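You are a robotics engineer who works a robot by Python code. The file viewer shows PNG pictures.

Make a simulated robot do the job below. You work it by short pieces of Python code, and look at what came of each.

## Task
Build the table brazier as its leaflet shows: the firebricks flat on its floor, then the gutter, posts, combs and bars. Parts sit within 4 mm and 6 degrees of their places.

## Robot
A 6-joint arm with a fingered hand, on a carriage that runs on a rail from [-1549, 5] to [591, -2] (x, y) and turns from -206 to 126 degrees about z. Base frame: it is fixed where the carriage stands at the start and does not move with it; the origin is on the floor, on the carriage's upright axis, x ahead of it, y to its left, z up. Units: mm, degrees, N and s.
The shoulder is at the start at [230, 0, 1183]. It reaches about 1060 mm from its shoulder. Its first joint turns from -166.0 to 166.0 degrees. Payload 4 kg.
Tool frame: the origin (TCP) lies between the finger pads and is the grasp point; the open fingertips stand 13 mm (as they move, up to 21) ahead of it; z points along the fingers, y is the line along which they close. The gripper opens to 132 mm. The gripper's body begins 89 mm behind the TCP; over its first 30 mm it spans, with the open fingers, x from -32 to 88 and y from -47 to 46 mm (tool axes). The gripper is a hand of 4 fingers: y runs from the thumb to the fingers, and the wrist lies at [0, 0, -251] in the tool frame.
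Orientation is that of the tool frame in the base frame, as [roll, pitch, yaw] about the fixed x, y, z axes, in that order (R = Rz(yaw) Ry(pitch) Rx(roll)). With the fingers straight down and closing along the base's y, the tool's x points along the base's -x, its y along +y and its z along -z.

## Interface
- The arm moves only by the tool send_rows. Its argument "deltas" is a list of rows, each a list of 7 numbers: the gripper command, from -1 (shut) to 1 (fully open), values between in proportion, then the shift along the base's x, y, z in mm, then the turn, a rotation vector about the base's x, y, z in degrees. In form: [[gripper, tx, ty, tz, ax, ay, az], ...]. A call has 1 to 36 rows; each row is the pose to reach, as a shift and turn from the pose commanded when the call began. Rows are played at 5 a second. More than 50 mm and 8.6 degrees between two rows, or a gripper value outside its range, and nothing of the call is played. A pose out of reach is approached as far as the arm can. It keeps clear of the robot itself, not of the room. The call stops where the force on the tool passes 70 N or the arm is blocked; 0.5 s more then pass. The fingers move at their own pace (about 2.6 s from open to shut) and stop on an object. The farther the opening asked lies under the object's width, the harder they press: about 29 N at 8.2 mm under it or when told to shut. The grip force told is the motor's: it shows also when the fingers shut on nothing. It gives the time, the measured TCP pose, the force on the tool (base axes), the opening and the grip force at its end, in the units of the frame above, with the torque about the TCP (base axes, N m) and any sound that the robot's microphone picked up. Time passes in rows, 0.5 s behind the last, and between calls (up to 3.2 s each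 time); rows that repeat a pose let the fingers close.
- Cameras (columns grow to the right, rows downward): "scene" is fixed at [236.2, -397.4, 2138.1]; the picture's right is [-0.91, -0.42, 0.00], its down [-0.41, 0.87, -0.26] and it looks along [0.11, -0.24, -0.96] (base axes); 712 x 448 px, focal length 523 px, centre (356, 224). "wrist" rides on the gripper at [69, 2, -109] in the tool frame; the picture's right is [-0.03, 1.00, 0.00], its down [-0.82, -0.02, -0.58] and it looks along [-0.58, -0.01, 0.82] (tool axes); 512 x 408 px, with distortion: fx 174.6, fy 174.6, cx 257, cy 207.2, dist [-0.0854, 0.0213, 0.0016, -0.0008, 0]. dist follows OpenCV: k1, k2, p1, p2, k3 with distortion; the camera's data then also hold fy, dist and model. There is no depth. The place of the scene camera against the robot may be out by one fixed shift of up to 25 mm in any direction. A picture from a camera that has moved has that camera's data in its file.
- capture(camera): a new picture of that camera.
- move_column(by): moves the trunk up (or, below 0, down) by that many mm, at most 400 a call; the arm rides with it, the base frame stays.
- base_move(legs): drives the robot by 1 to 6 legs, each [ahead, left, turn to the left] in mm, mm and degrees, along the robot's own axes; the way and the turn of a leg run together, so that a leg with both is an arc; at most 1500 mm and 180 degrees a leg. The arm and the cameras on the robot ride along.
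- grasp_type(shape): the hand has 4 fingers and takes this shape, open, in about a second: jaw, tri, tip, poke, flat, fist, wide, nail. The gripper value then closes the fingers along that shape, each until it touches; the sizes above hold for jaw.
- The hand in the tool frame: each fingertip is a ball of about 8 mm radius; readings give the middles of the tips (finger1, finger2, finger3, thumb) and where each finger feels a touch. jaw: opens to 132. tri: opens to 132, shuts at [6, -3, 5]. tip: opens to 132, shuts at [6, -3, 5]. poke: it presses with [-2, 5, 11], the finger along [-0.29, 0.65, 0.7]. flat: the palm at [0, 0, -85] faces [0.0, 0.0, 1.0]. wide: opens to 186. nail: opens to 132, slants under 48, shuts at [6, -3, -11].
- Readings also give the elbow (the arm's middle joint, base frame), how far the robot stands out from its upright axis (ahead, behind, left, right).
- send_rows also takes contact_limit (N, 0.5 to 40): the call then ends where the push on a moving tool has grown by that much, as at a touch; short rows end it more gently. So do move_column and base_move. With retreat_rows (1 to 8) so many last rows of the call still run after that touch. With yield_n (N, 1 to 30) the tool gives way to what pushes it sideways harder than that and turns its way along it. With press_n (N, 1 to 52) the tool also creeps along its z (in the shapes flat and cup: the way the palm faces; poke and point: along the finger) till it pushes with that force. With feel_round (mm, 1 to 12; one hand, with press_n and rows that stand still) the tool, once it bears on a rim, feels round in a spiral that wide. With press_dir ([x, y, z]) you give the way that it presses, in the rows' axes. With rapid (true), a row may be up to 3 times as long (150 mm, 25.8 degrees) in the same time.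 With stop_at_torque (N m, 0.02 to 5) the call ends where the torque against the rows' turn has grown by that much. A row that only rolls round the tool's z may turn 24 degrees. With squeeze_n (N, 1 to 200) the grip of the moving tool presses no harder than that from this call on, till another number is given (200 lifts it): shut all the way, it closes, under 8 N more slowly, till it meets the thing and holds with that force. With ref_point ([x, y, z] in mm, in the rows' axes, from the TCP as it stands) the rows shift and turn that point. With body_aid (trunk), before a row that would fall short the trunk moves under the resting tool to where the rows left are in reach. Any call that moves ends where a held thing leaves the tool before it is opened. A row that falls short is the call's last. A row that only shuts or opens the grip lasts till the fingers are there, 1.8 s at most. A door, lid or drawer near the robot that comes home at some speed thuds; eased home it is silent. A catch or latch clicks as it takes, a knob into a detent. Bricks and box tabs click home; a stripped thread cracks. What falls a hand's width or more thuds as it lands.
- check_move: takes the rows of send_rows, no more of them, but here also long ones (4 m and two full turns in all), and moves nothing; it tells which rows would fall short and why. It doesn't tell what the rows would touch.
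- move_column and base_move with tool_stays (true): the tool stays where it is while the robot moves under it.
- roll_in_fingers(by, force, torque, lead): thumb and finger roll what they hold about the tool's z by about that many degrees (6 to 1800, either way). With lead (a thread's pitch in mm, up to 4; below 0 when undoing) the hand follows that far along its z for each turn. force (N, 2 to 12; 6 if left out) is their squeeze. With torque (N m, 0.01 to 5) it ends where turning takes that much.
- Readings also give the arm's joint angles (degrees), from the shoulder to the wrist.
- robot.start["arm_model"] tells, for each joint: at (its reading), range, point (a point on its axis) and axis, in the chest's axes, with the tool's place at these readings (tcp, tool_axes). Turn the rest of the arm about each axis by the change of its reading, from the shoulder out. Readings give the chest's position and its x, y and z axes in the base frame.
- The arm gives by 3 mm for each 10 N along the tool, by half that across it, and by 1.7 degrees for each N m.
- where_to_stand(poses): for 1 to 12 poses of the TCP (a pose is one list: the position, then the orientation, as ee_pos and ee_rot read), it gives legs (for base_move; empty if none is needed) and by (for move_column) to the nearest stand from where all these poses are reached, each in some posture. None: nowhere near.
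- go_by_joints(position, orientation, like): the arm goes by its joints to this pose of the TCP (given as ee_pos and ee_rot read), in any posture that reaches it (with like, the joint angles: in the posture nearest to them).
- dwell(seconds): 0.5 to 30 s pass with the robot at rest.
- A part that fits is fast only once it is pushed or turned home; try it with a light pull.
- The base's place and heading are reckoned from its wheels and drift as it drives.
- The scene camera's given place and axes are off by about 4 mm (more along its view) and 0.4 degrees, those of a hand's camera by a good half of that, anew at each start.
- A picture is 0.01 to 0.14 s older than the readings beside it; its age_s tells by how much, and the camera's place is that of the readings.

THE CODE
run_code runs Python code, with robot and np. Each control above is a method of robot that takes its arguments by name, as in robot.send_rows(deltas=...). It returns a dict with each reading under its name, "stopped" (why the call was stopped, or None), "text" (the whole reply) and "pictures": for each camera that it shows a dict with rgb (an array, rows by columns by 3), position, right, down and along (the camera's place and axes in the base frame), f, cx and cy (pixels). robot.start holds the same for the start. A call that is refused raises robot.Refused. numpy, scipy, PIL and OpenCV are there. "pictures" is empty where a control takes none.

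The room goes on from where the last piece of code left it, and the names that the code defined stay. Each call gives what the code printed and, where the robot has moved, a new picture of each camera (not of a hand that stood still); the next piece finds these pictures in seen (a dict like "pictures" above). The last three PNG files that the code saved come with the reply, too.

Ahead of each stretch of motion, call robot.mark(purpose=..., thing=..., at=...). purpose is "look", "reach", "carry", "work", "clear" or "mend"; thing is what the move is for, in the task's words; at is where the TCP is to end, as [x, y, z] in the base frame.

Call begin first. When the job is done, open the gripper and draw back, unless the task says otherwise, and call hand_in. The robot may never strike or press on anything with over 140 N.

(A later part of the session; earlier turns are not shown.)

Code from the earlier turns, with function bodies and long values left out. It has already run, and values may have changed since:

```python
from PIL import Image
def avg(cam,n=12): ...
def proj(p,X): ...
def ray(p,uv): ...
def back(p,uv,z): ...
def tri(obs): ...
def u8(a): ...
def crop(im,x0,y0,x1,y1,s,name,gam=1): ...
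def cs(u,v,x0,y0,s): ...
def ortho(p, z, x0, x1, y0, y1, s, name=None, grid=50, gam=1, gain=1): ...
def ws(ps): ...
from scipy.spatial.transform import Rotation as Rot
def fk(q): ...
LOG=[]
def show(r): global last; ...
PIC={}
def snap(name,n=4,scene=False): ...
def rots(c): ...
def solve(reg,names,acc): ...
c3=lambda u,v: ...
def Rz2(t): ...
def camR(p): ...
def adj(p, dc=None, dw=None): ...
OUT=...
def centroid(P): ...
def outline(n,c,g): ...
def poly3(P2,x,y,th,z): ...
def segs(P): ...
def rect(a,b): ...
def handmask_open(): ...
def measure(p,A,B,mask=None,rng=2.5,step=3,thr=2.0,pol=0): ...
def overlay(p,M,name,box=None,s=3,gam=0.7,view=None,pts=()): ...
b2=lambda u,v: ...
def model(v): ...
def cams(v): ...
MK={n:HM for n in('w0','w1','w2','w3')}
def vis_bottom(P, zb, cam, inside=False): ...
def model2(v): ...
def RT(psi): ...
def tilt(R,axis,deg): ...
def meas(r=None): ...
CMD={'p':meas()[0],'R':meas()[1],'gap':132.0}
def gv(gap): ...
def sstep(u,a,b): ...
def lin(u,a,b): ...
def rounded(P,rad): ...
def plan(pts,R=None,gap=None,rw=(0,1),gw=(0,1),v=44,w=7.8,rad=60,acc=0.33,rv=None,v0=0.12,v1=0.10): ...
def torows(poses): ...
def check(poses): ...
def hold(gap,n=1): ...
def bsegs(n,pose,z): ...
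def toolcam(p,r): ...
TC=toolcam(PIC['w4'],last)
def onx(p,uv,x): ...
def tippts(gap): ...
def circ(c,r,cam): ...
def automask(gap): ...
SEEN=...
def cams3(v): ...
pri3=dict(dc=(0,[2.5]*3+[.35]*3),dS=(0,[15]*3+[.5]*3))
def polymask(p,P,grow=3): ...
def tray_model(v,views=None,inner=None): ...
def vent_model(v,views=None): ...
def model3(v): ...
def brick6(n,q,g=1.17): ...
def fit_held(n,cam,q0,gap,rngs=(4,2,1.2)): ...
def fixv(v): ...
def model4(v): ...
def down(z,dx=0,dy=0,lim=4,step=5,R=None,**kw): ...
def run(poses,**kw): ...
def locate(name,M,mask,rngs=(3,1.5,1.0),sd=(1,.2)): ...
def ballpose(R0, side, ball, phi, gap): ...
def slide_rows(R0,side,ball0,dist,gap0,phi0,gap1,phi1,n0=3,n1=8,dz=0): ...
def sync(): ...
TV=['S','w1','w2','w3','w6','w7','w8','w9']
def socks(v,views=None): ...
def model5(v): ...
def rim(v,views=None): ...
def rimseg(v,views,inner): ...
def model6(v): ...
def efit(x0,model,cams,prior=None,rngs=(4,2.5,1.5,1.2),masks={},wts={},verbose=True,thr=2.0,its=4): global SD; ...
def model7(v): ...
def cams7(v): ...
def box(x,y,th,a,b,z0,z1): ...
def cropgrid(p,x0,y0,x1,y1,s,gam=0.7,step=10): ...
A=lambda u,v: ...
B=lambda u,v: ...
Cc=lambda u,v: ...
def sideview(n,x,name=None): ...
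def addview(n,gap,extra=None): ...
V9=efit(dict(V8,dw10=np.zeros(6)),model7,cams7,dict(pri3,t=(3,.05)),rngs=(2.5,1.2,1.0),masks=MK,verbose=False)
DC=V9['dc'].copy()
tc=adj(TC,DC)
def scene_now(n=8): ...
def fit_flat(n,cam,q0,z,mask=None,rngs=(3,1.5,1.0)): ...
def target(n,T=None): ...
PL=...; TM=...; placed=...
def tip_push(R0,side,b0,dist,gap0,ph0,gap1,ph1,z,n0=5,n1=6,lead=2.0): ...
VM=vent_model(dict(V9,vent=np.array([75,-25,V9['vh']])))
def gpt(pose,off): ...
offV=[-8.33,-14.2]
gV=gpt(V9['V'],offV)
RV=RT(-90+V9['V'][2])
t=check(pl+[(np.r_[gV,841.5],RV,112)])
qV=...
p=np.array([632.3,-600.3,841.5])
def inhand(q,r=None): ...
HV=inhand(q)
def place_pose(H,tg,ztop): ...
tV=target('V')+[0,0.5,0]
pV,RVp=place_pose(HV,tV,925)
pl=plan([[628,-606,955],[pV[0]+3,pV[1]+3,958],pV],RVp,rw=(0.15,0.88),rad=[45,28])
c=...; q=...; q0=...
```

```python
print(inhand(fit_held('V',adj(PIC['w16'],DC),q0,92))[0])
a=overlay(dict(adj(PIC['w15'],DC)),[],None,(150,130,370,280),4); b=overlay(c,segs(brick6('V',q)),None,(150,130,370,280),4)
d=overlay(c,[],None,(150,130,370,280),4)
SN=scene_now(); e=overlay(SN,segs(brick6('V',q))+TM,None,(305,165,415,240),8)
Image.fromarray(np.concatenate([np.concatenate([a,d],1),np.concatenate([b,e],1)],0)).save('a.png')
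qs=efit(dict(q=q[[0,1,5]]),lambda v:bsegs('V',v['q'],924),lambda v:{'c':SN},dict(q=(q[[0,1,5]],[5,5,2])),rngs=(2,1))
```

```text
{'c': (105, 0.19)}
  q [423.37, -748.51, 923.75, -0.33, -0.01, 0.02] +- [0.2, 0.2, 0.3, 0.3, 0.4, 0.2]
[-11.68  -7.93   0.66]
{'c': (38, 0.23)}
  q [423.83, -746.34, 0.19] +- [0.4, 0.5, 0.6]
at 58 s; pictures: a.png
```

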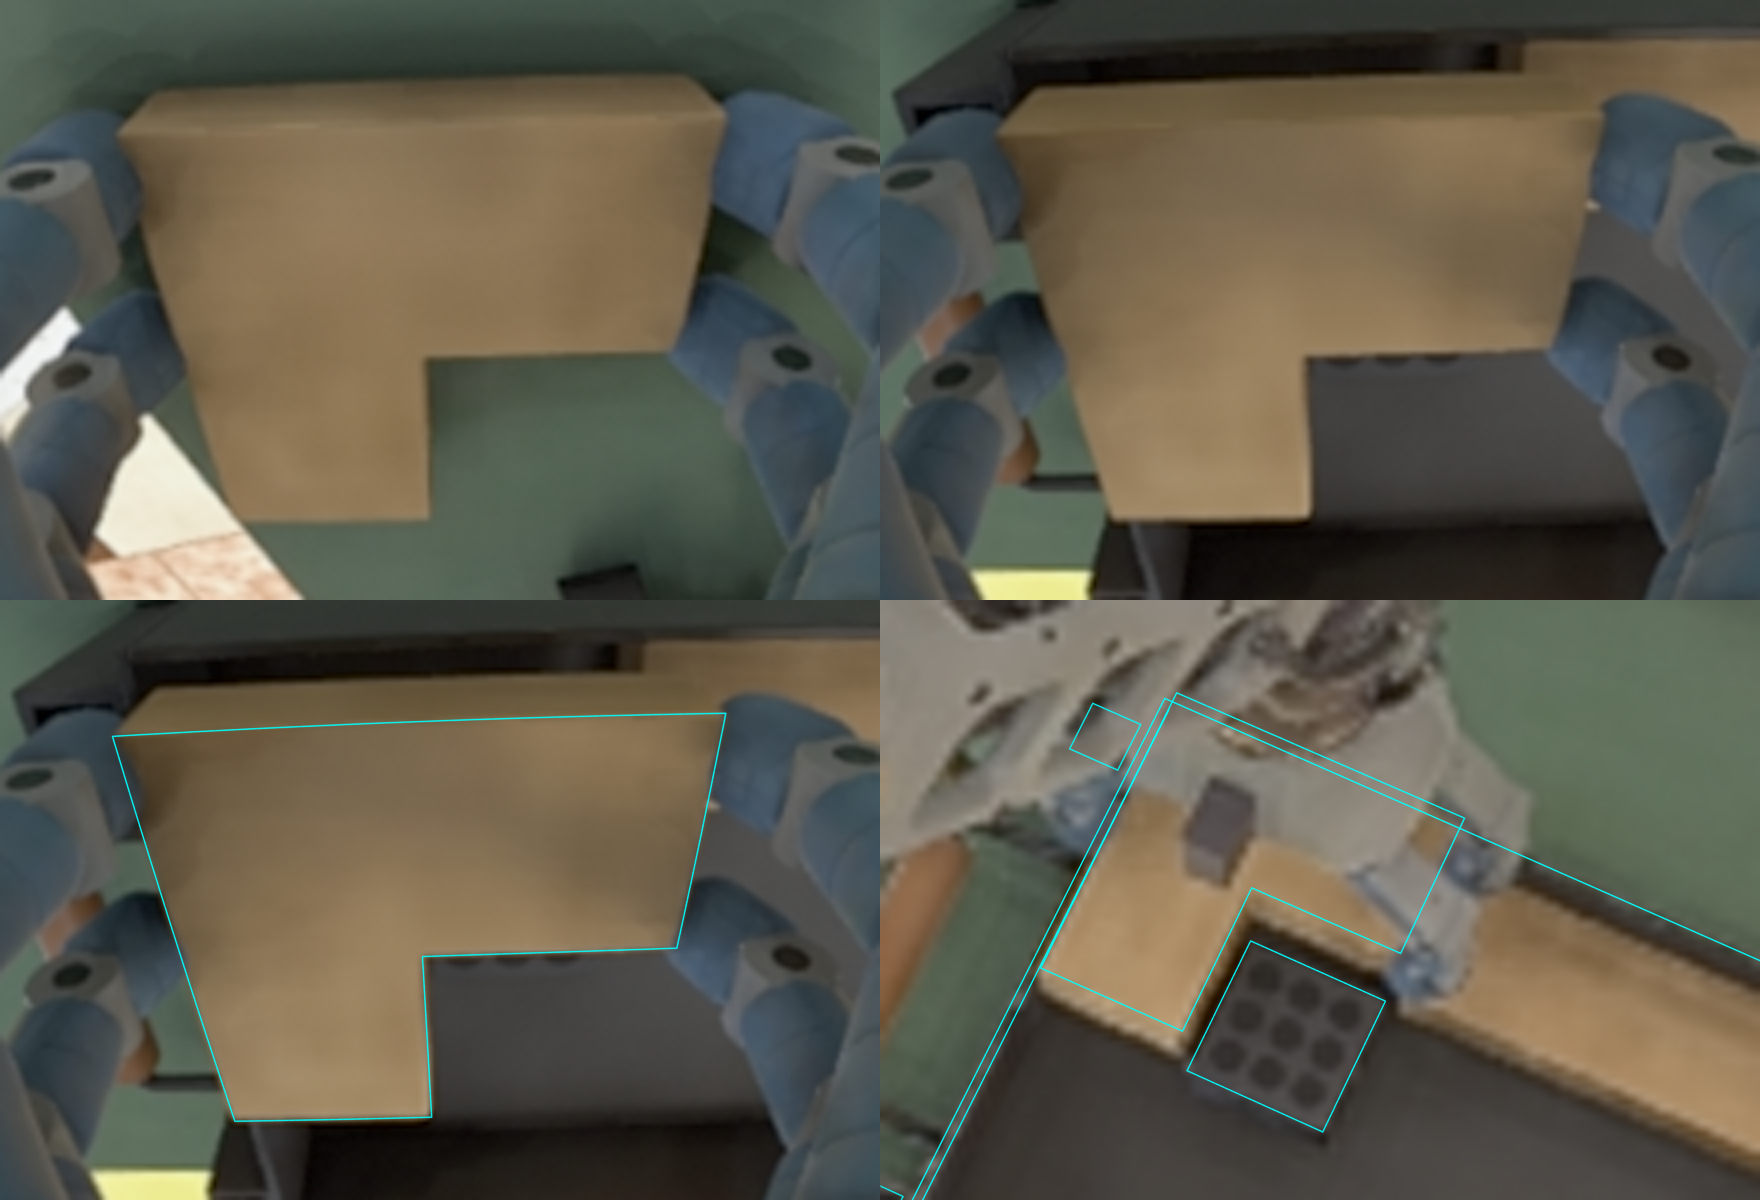

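```python
TCn=toolcam(last['pictures']['wrist'],last); print(TCn['position'],toolcam(PIC['w16'],last)['position'],toolcam(PIC['w15'],LOG[-2])['position'])
print(last['pictures']['wrist']['position'],PIC['w16']['position'],robot.capture(camera='wrist')['pictures']['wrist']['position'])
for n in('w15','w16'):
    p=dict(tc,rgb=PIC[n]['rgb'])
    v=efit(dict(q=np.array([-12,-9,1,180,0,-90.])),lambda v:segs(brick6('V',v['q'])),lambda v:{'c':p},dict(q=([-12,-9,1,180,0,-90.],[5,5,3,2,2,3])),rngs=(4,2,1.2),masks={'c':automask(92)})
```

```text
Traceback (most recent call last):
  File "code46", line 2, in <module>
    TCn=toolcam(last['pictures']['wrist'],last); print(TCn['position'],toolcam(PIC['w16'],last)['position'],toolcam(PIC['w15'],LOG[-2])['position'])
                ~~~~~~~~~~~~~~~~^^^^^^^^^
KeyError: 'wrist'
at 58 s; pictures: none, as the robot has not moved
```

```python
print(toolcam(PIC['w16'],last)['position'],toolcam(PIC['w15'],LOG[-2])['position'],toolcam(PIC['w14'],LOG[-3])['position'])
print(PIC['w16']['position'],robot.capture(camera='wrist')['pictures']['wrist']['position'],seen['wrist']['position'])
for n in('w15','w16'):
    p=dict(tc,rgb=PIC[n]['rgb'])
    v=efit(dict(q=np.array([-12,-9,1,180,0,-90.])),lambda v:segs(brick6('V',v['q'])),lambda v:{'c':p},dict(q=([-12,-9,1,180,0,-90.],[5,5,3,2,2,3])),rngs=(4,2,1.2),masks={'c':automask(92)})
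```

```text
[  70.65    3.02 -109.74] [  68.68    0.22 -109.08] [  68.07    2.21 -108.87]
[ 411.8 -831.1 1033.9] [ 411.8 -831.1 1033.9] [ 411.8 -831.1 1033.9]
{'c': (104, 0.11)}
  q [-11.93, -8.99, 1.46, 180.11, -0.44, -90.55] +- [0.2, 0.2, 0.3, 0.3, 0.4, 0.2]
{'c': (104, 0.2)}
  q [-12.47, -9.0, 1.82, 179.37, 0.36, -90.78] +- [0.2, 0.2, 0.3, 0.3, 0.4, 0.2]
at 58 s; pictures: none, as the robot has not moved
```

```python
TC['position']=np.array([69.3,1.9,-109.05]); tc=adj(TC,DC)
def fit_hand(n,name,H0,gap,rngs=(4,2,1.2)):
    p=dict(tc,rgb=PIC[name]['rgb']); e=H0[1].as_euler('xyz',degrees=True); q0=np.r_[H0[0],e]
    v=efit(dict(q=q0),lambda v:segs(brick6(n,v['q'])),lambda v:{'c':p},dict(q=(q0,[5,5,3,1.5,1.5,3])),rngs=rngs,masks={'c':automask(gap)})
    return v['q'][:3],Rot.from_euler('xyz',v['q'][3:],degrees=True)
r=down(914.5,dx=2.2,dy=0.3,lim=3,step=3.5,R=RT(-90.8))
snap('w17',4); c=adj(PIC['w17'],DC); q0=np.array([426.4,-748.3,912.8,0,0,0])
c=locate('w17',TM+placed(),automask(92)|polymask(c,brick6('V',q0),4)|polymask(c,brick6('V',q0-[0,0,20,0,0,0]),3),rngs=(2.5,1.5,1))
q=fit_held('V',c,q0,92)
_=overlay(c,TM+placed()+segs(brick6('V',q)),'a.png',(130,110,430,310),s=5,gam=0.55)
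```

```text
time: 58.9 | ee_pos: [416.9, -759.9, 913.1] | ee_rot: [179.7, 0.1, -90.6] | wrist_force: [-0.1, -0.1, -4.1] | wrist_torque: [-0.05, 0.06, -0.03] | finger_gap: 91.2 | grip_force: 18.0 | touch: [[18.0, 47.3, 4.9], [-17.6, 47.1, 5.4], [-18.7, -51.0, 5.5], [19.1, -50.7, 5.0]] | joint angles: [33.6, 29.5, 0.0, 111.5, -0.4, 39.1, 72.4] | joints allow a turn about the tool's z of: [100.0, -240.0] | robot x, y, heading: [507.0, -0.1, -75.0]
   cmd [ 417.61 -760.73  914.5 ] off [-0.71  0.83 -1.4 ] tips [[18.0, 51.9, 5.2], [-18.0, 51.9, 4.6], [-17.7, -54.9, 5.3], [18.1, -54.4, 6.8]]
{'c': (216, 0.19)}
  d [-0.32, -0.81, 0.3, 0.17, -0.09, -0.08] +- [0.3, 0.2, 0.3, 0.1, 0.1, 0.0]
{'c': (101, 0.14)}
  q [425.61, -749.19, 914.35, -0.55, 0.14, -0.64] +- [0.2, 0.2, 0.4, 0.3, 0.4, 0.2]
at 59 s; pictures: scene, wrist, a.png
```

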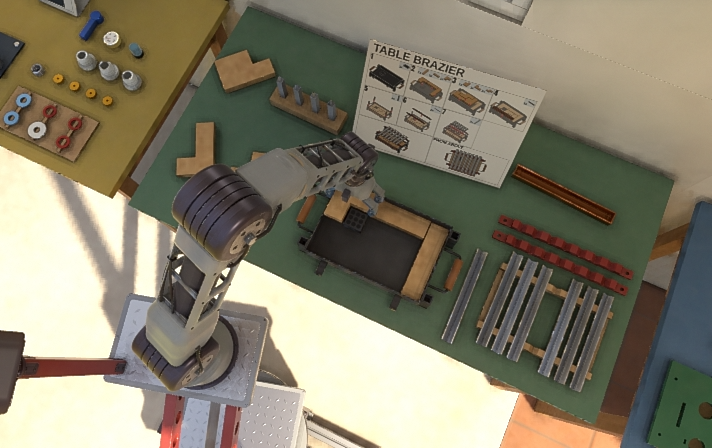

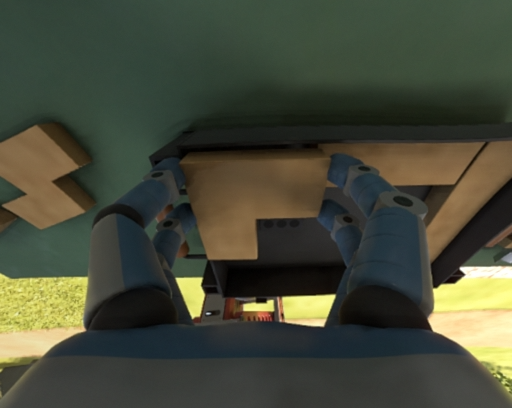

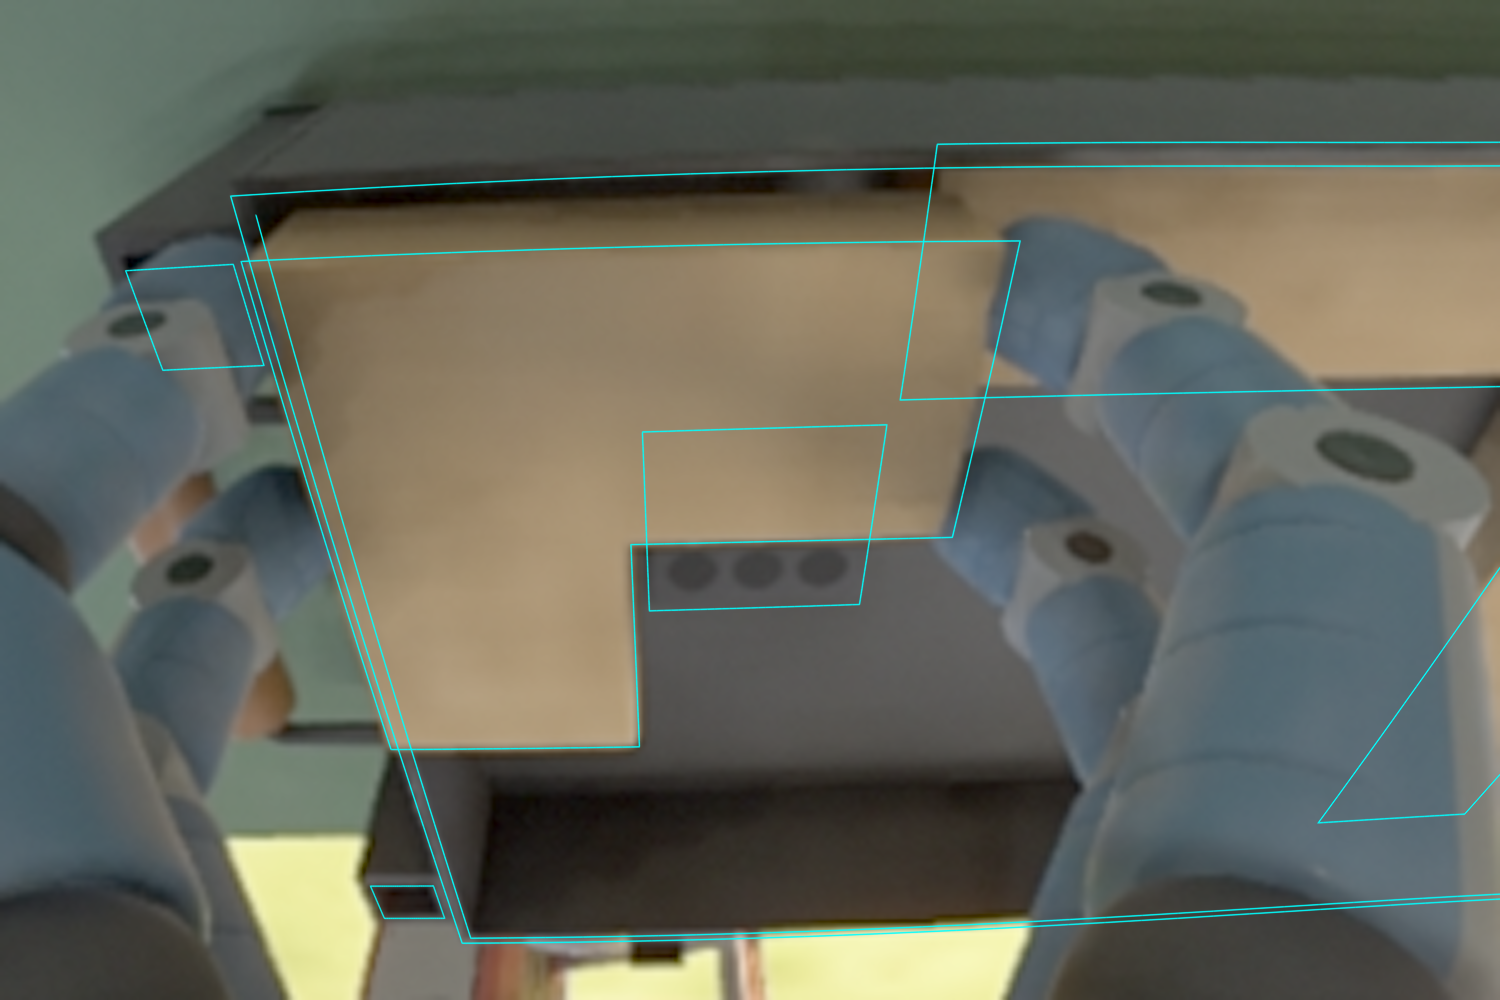

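```python
RI=segs(poly3(rect(*V9['ai']),*V9['T'],V9['zr'])); RO=segs(poly3(rect(*(V9['ai']+2.9)),*V9['T'],V9['zr']))
I3s=bsegs('I3',PL['I3'],875.1); I4s=bsegs('I4',PL['I4'],875.1)
M17=[RI[0],RO[2],RO[1],I3s[1],I3s[2],I4s[1],I4s[3]]+socks(V9)+bsegs('S',V9['S'],V9['zb'])+bsegs('L',V9['L'],V9['zb'])
def brick_cam(c,H):  # pose of the held brick from the camera that rides with it
    Rc=camR(c); Rt=camR(tc); R=Rot.from_matrix(Rc@Rt.T); P=c['position']-R.apply(tc['position'])
    return np.r_[P+R.apply(H[0]),(R*H[1]).as_euler('xyz',degrees=True)],P
HV=fit_hand('V','w15',HV,92)
ims=[]
for n in('w16','w17'):
    c=adj(PIC[n],DC); q0,_=brick_cam(c,HV)
    c=locate(n,M17,automask(92)|polymask(c,brick6('V',q0),3)|polymask(c,brick6('V',q0-[0,0,20,0,0,0]),2),rngs=(3,1.5,1),sd=(1.5,.2))
    q,P=brick_cam(c,HV); print(q,P)
    ims.append(overlay(c,M17+VM+segs(brick6('V',q))+segs(brick6('V',q-[0,0,20,0,0,0]))[:1],None,(0,110,512,310),s=3.5,gam=0.55))
Image.fromarray(np.concatenate(ims,0)).save('a.png')
```

```text
{'c': (104, 0.12)}
  q [-12.41, -9.01, 0.97, -179.89, -0.5, -90.58] +- [0.2, 0.2, 0.3, 0.2, 0.4, 0.2]
{'c': (214, 0.11)}
  d [0.82, 0.25, -0.61, 0.16, -0.0, 0.11] +- [0.3, 0.3, 0.1, 0.1, 0.0, 0.0]
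[ 423.99 -748.5   923.79    0.51    0.77   -0.1 ] [ 414.84 -760.81  924.72]
{'c': (214, 0.13)}
  d [0.74, -0.13, -0.28, 0.21, 0.09, 0.18] +- [0.3, 0.2, 0.1, 0.1, 0.0, 0.0]
[ 426.5  -747.76  913.09    0.37    0.85   -0.05] [ 417.36 -760.08  914.07]
at 59 s; pictures: a.png
```

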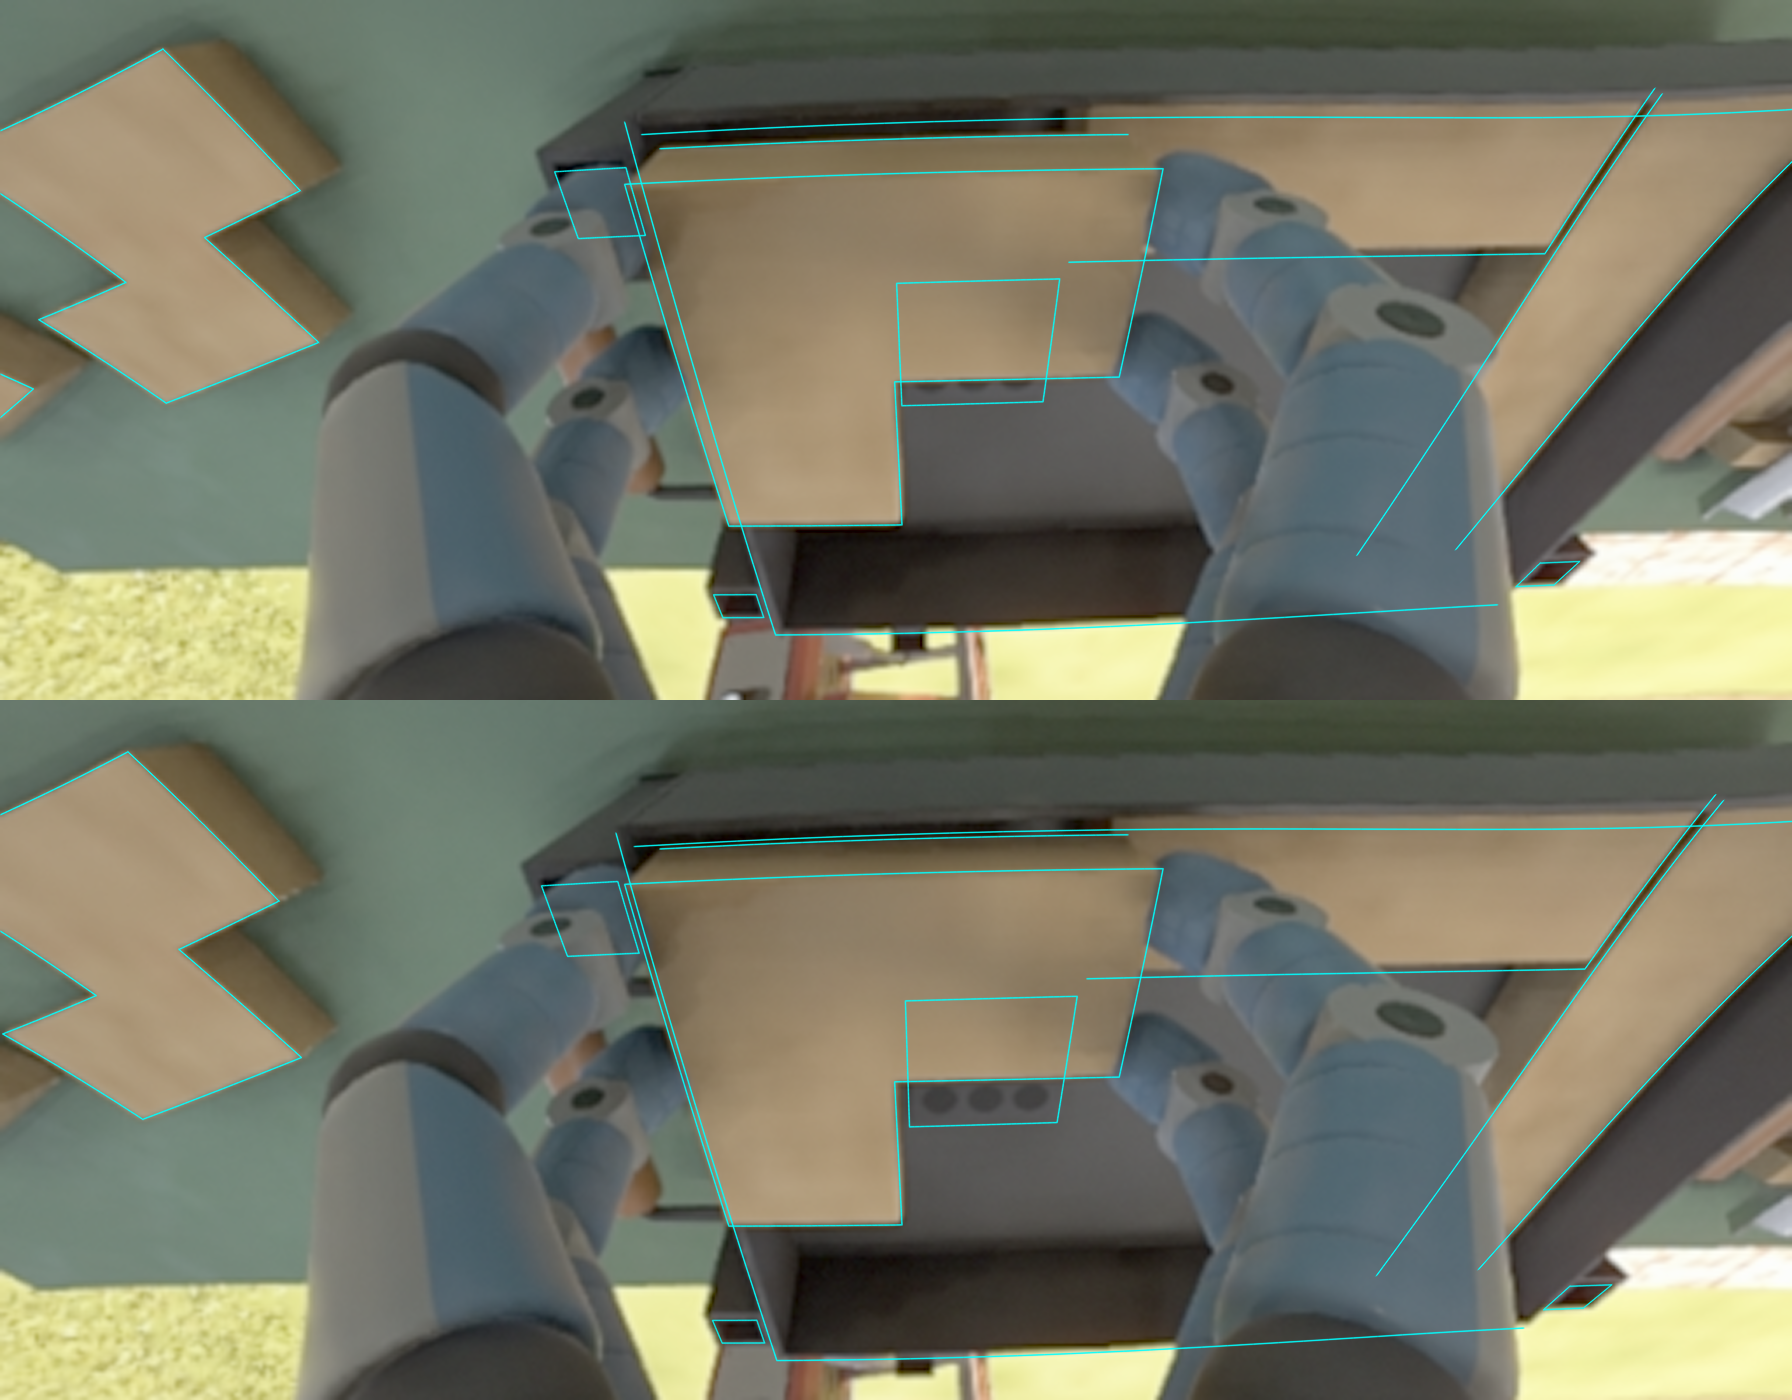

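```python
p=CMD['p']+[0,-1.0,-0.5]
r=run([(p,CMD['R'],86),(p,CMD['R'],86),(p,CMD['R'],106),(p,CMD['R'],106)])
print(r['text'])
snap('w18',4,True); c=adj(PIC['w18'],DC)
M18=[RO[2],I4s[1],I4s[3]]+socks(V9)+bsegs('S',V9['S'],V9['zb'])+bsegs('L',V9['L'],V9['zb'])+VM
c=locate('w18',M18,automask(106),rngs=(3,1.5,1),sd=(1.5,.2))
q=fit_flat('V',c,target('V'),875.1,automask(106),rngs=(4,2,1))
_=overlay(c,M18+bsegs('V',q,875.1),'a.png',(100,100,440,310),s=5,gam=0.55)
```

```text
time: 60.8 | ee_pos: [416.1, -762.2, 913.9] | ee_rot: [179.7, 0.2, -90.6] | wrist_force: [0.0, -0.9, 0.0] | mean force: [-0.08, -0.03, -1.1] | wrist_torque: [0.0, -0.02, 0.02] | finger_gap: 105.4 | grip_force: 0.0 | joint angles: [33.5, 29.6, 0.0, 111.3, -0.3, 39.3, 72.3] | joints allow a turn about the tool's z of: [100.0, -240.0] | robot x, y, heading: [507.0, -0.1, -75.0]
   cmd [ 417.61 -761.73  914.  ] off [-1.51 -0.47 -0.1 ] tips [[18.0, 61.2, 4.9], [-18.0, 61.4, 5.1], [-18.6, -60.8, 4.6], [18.4, -61.8, 4.8]]
time: 60.8
ee_pos: [416.1, -762.2, 913.9]
ee_rot: [179.7, 0.2, -90.6]
wrist_force: [0.0, -0.9, 0.0]
mean force: [-0.08, -0.03, -1.1]
wrist_torque: [0.0, -0.02, 0.02]
finger_gap: 105.4
grip_force: 0.0
shape: jaw
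fingertips: [[18.0, 61.2, 4.9], [-18.0, 61.4, 5.1], [-18.6, -60.8, 4.6], [18.4, -61.8, 4.8]]
joint angles: [33.5, 29.6, 0.0, 111.3, -0.3, 39.3, 72.3]
elbow: [504.0, -507.3, 1432.0]
joints allow a turn about the tool's z of: [100.0, -240.0]
trunk travel left (down, up): [-399.0, 229.0]
robot x, y, heading: [507.0, -0.1, -75.0]
stands out: [805.0, 723.0, 336.0, 2242.0]
chest position: [579.9, -276.4, 1083.1]
chest axes: [[0.2581, -0.9661, 0.0], [0.9661, 0.2581, 0.0], [0.0, 0.0, 1.0]]
{'c': (212, 0.12)}
  d [0.65, 0.8, -0.91, 0.04, 0.1, -0.17] +- [0.3, 0.3, 0.1, 0.1, 0.0, 0.0]
{'c': (97, 0.23)}
  q [425.8, -746.75, -0.42] +- [0.1, 0.1, 0.2]
at 61 s; pictures: scene, wrist, a.png
```

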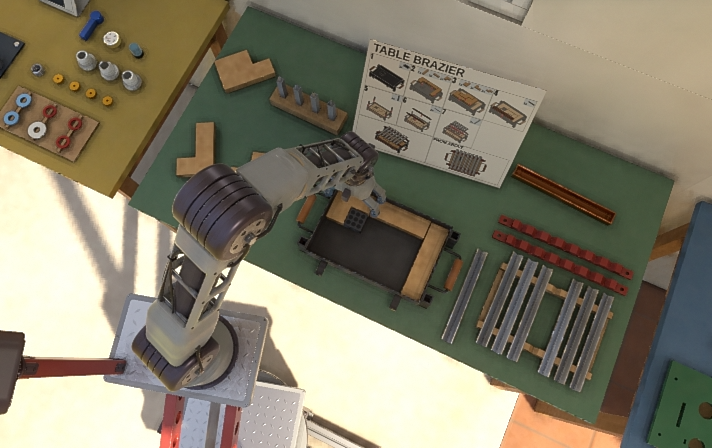

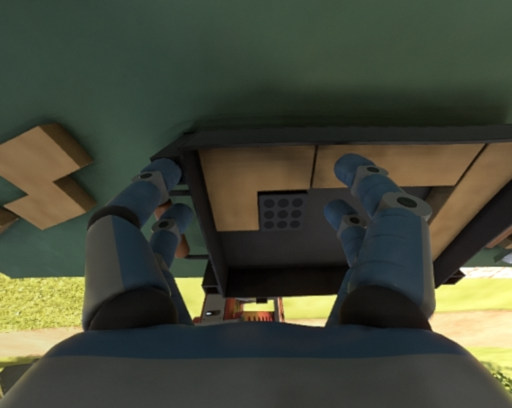

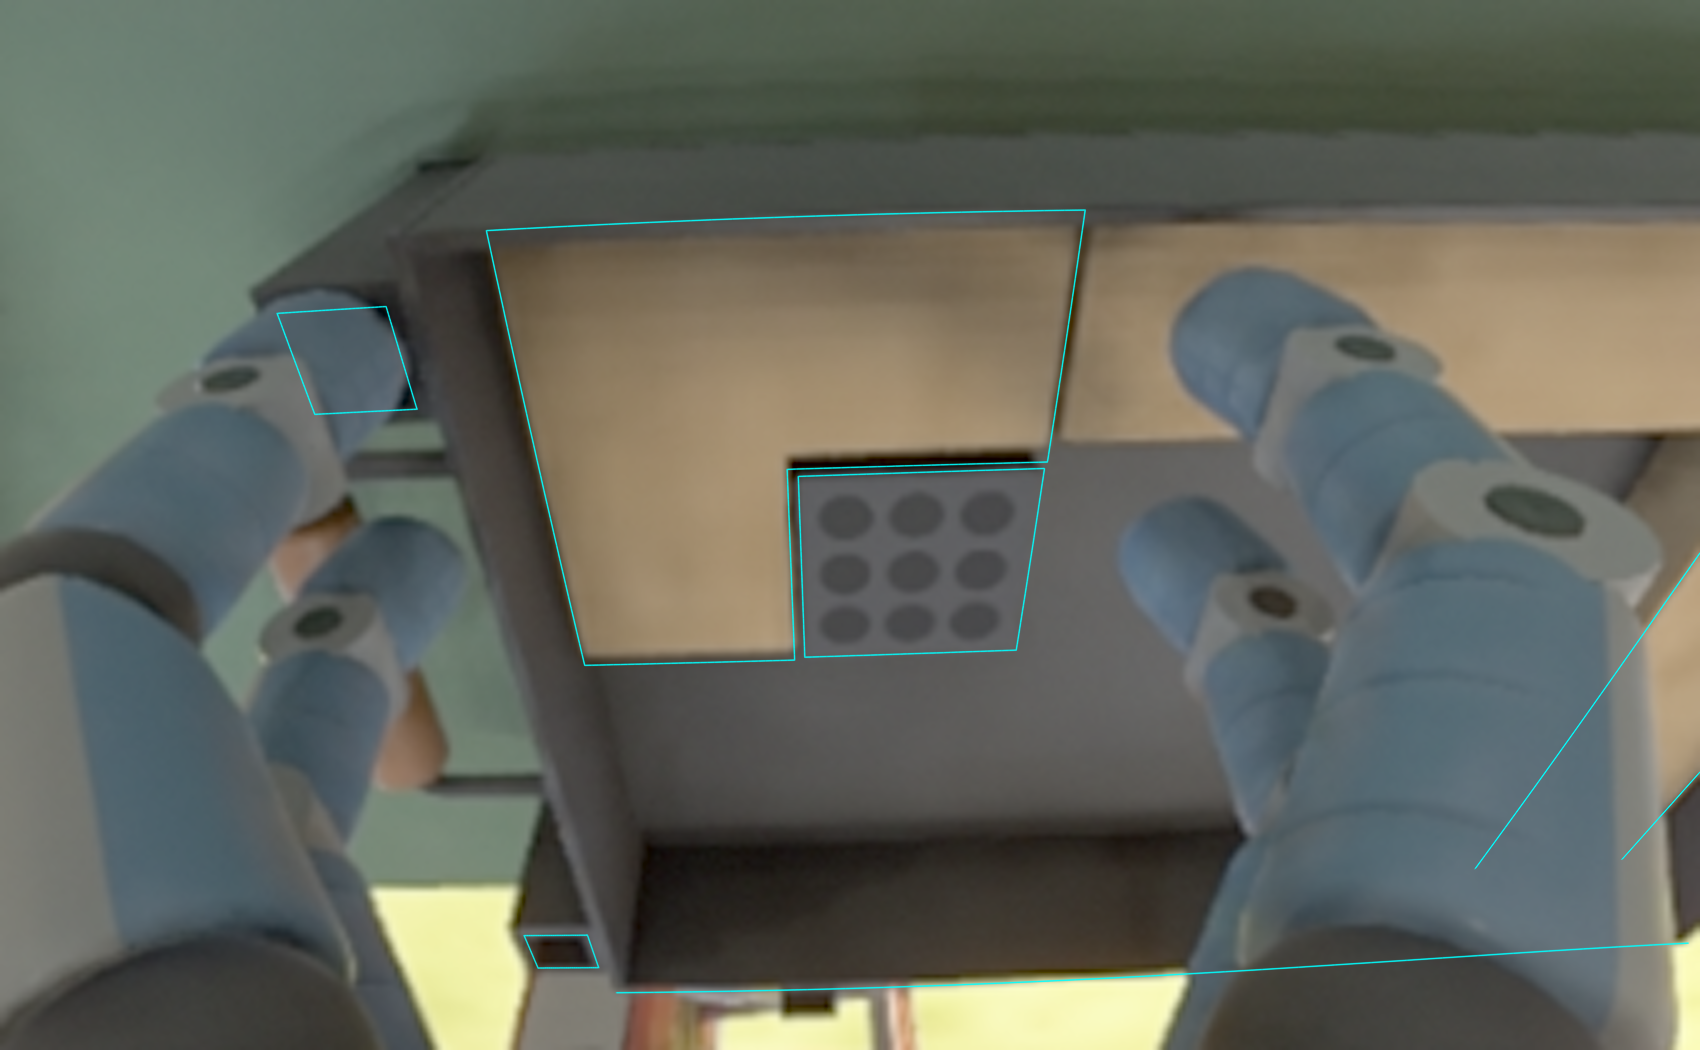

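```python
addview('w18',106); SEEN['S'].append('w18'); SEEN['L'].append('w18')
def model8(v):
    vv=dict(v,vent=np.array([75,-25,v['vh']])); M=[]
    for n in OUT: M+=[s+(SEEN[n],) for s in segs(poly3(outline(n,50,v['g']),*v[n],v['zb']))]
    M+=vent_model(vv,TV+['w18'])
    sk=socks(v,TV+['w18'])
    M+=[(m[0],m[1],[n for n in m[2] if n not in('w7','w8','w9')]) if (abs(abs(m[0][0]-v['T'][0])-v['sk'][0]+v['sk'][2])<1 and abs(m[0][0]-m[1][0])<1) else m for m in sk]
    a,b=v['ai']; c=[0,v['oy']]
    Po=segs(poly3(rect(a+v['t'],b+v['t'])+c,*v['T'],v['zr'])); Pi=segs(poly3(rect(a,b)+c,*v['T'],v['zr']))
    M+=[Po[0]+(['S','w2','w3','w6','w7','w8','w9'],),Po[2]+(['w2','w3','w6','w18'],),Pi[2]+(['w2','w3','w6','S'],),Pi[0]+(['w18'],),
        Po[1]+(['w2','w18'],),Pi[1]+(['w2','w3'],),Po[3]+(['w2','w6','w7','w8','w9'],),Pi[3]+(['w2','w6','w7','w8','w9'],)]
    for n,x in(('w8',v['x8']),('w9',v['x9'])): M+=[s+([n+'b'],) for s in segs(poly3(outline('I4',50,v['g']),*x,v['zi']))]
    sV=segs(poly3(outline('V',50,v['g']),*v['pV'],v['zi'])); M+=[s+(['w18'],) for s in sV[1:]]
    s3=segs(poly3(outline('I3',50,v['g']),*v['p3'],v['zi'])); M+=[s+(['w18'],) for s in s3[1:]]
    return M
for zr,a,b in((897,152,102),(898.5,151.5,102)):
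    x0=dict(V9,zr=float(zr),ai=[a,b],oy=-0.7,dw18=[0.65,0.8,-0.9,0,0.1,-0.15],pV=[425.8,-748.6,-0.2],p3=[293.4,-767.5,-0.1],t=3.)
    V10=efit(x0,model8,cams7,dict(pri3,t=(3,.3),p3=([293.4,-767.5,0],[2,2,.5])),rngs=(1.5,1.2,1.0),masks=MK,verbose=False)
    print({k:np.round(V10[k],2).tolist() for k in('T','ai','oy','t','zr','zs','zv','sk','zb','zi','dc','dw18','pV','p3')})
C=cams7(V10); M=model8(V10); Pi=segs(poly3(rect(*V10['ai'])+[0,V10['oy']],*V10['T'],V10['zr'])); Po=segs(poly3(rect(*(V10['ai']+V10['t']))+[0,V10['oy']],*V10['T'],V10['zr']))
M=Pi+Po+socks(V10)
a=overlay(C['w9'],M,None,(120,0,260,290),s=4,gam=0.5); b=overlay(C['w6'],M,None,(80,0,220,290),s=4,gam=0.5); c=overlay(C['w18'],M,None,(140,30,300,320),s=4,gam=0.5)
Image.fromarray(np.concatenate([a,b,c],1)).save('a.png')
```

```text
{'T': [318.14, -690.89, -0.15], 'ai': [152.91, 102.02], 'oy': -0.2, 't': 2.51, 'zr': 897.3, 'zs': 897.36, 'zv': 876.76, 'sk': [166.34, 85.11, 8.39], 'zb': 841.21, 'zi': 874.6, 'dc': [-0.1, 0.38, 5.3, -0.07, -0.09, 0.06], 'dw18': [0.34, 0.35, -0.57, -0.12, -0.01, -0.0], 'pV': [426.0, -749.78, 0.14], 'p3': [292.69, -767.35, -0.18]}
{'T': [318.13, -691.32, -0.13], 'ai': [151.78, 101.25], 'oy': 0.27, 't': 2.48, 'zr': 897.91, 'zs': 896.32, 'zv': 876.02, 'sk': [166.34, 85.16, 8.43], 'zb': 840.06, 'zi': 873.98, 'dc': [-0.02, 0.19, 6.27, -0.06, -0.09, 0.07], 'dw18': [-0.05, 0.6, -0.32, -0.14, 0.0, -0.14], 'pV': [425.65, -749.26, -0.0], 'p3': [292.33, -766.46, -0.31]}
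at 61 s; pictures: a.png
```

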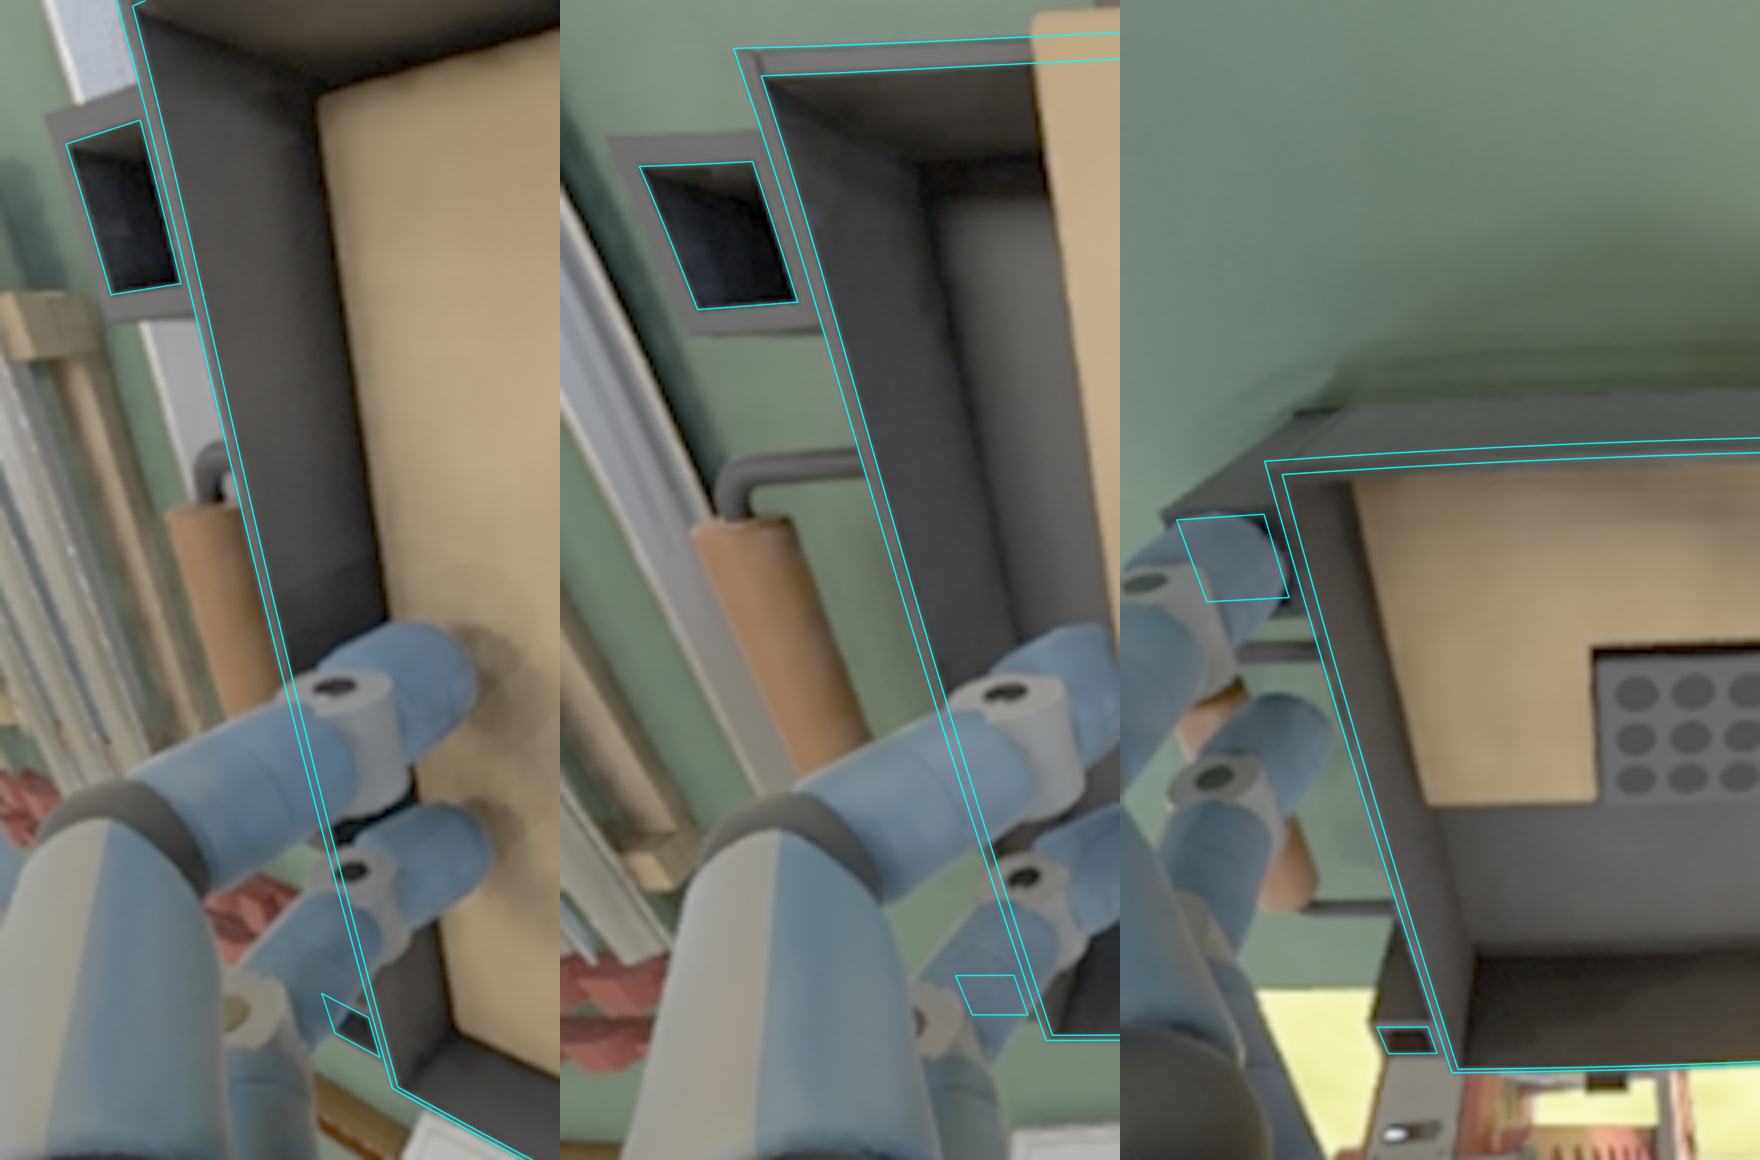

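```python
x0=dict(V9,zr=897.,ai=[152,102],oy=-0.7,dw18=[0.65,0.8,-0.9,0,0.1,-0.15],pV=[425.8,-748.6,-0.2],p3=[293.4,-767.5,-0.1],t=3.)
V10=efit(x0,model8,cams7,dict(pri3,t=(3,.3),p3=([293.4,-767.5,0],[2,2,.5])),rngs=(1.5,1.2,1.0),masks=MK,verbose=False)
V9=V10; DC=V9['dc'].copy(); tc=adj(TC,DC); ZI=874.9; ZB=841.0; print(tc['position'],V9['T'],V9['dS'])
PL['V']=np.array(V9['pV']); PL['I3']=np.array(V9['p3'])
SN=scene_now(); PL['I4']=fit_flat('I4',SN,PL['I4'],ZI,rngs=(2,1))
def placed(): return sum([bsegs(n,q,ZI) for n,q in PL.items()],[])
RI=segs(poly3(rect(*V9['ai']),*V9['T'],V9['zr'])); RO=segs(poly3(rect(*(V9['ai']+V9['t'])),*V9['T'],V9['zr']))
VM=vent_model(dict(V9,vent=np.array([75,-25,V9['vh']])))
for n in OUT: print(n,target(n),PL.get(n))
offP=[5,0]; gP=gpt(V9['P'],offP); RP=RT(90+V9['P'][2])
robot.mark(purpose='reach',thing='large firebrick',at=[*gP,841.5])
pl=plan([[430,-765,965],[790,-880,990],[gP[0]-3,gP[1]+4,950],[gP[0],gP[1],885]],RP,112,rw=(0.02,0.9),rad=[40,110,45])
if 'every row' in check(pl+[(np.r_[gP,841.5],RP,112)]):
    run(pl); snap('w19',6,True)
    c=adj(PIC['w19'],DC); qP=fit_flat('P',c,V9['P'],ZB,automask(112))
    _=overlay(c,bsegs('P',qP,ZB),'a.png',s=2.5); print(gpt(qP,offP),brick_cam(c,HV)[1])
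```

```text
[  65.93    1.72 -104.95] [ 318.14 -690.89   -0.15] [ 6.73 -2.07  9.96  0.4   0.11 -0.09]
{'c': (63, 0.11)}
  q [192.19, -691.21, 0.01] +- [0.2, 0.6, 0.2]
I4 [ 193.14 -690.55   -0.15] [ 192.19 -691.21    0.01]
I3 [ 292.93 -765.82   -0.15] [ 292.69 -767.35   -0.18]
V [ 426.31 -749.52   -0.15] [ 426.   -749.78    0.14]
P [ 263.23 -655.74   -0.15] None
L [ 405.8  -628.63   -0.15] None
S [ 343.14 -690.96   -0.15] None
24 rows: every row is in reach
fingertips at the last pose, as now bent (base frame): [[933.0, -1019.0, 837.0], [908.0, -1045.0, 837.0], [819.0, -961.0, 837.0], [845.0, -935.0, 836.0]]
time: 65.8 | ee_pos: [876.6, -990.4, 884.7] | ee_rot: [179.8, 0.3, 46.4] | wrist_force: [1.5, -0.3, -0.3] | wrist_torque: [0.0, 0.03, 0.0] | finger_gap: 111.4 | grip_force: 0.0 | joint angles: [-7.6, 65.7, 0.0, 43.2, -0.2, 70.9, -23.8] | joints allow a turn about the tool's z of: [190.0, -140.0] | robot x, y, heading: [507.0, -0.1, -75.0]
   cmd [ 876.12 -990.54  885.  ] off [ 0.48  0.14 -0.3 ] tips [[18.3, 64.3, 6.0], [-18.4, 64.3, 5.9], [-18.9, -62.4, 5.4], [18.6, -63.1, 4.7]]
{'c': (157, 0.12)}
  q [872.68, -987.6, -43.38] +- [0.1, 0.1, 0.1]
[ 876.31 -991.04] [ 875.17 -990.23  886.16]
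at 66 s; pictures: scene, wrist, a.png
```

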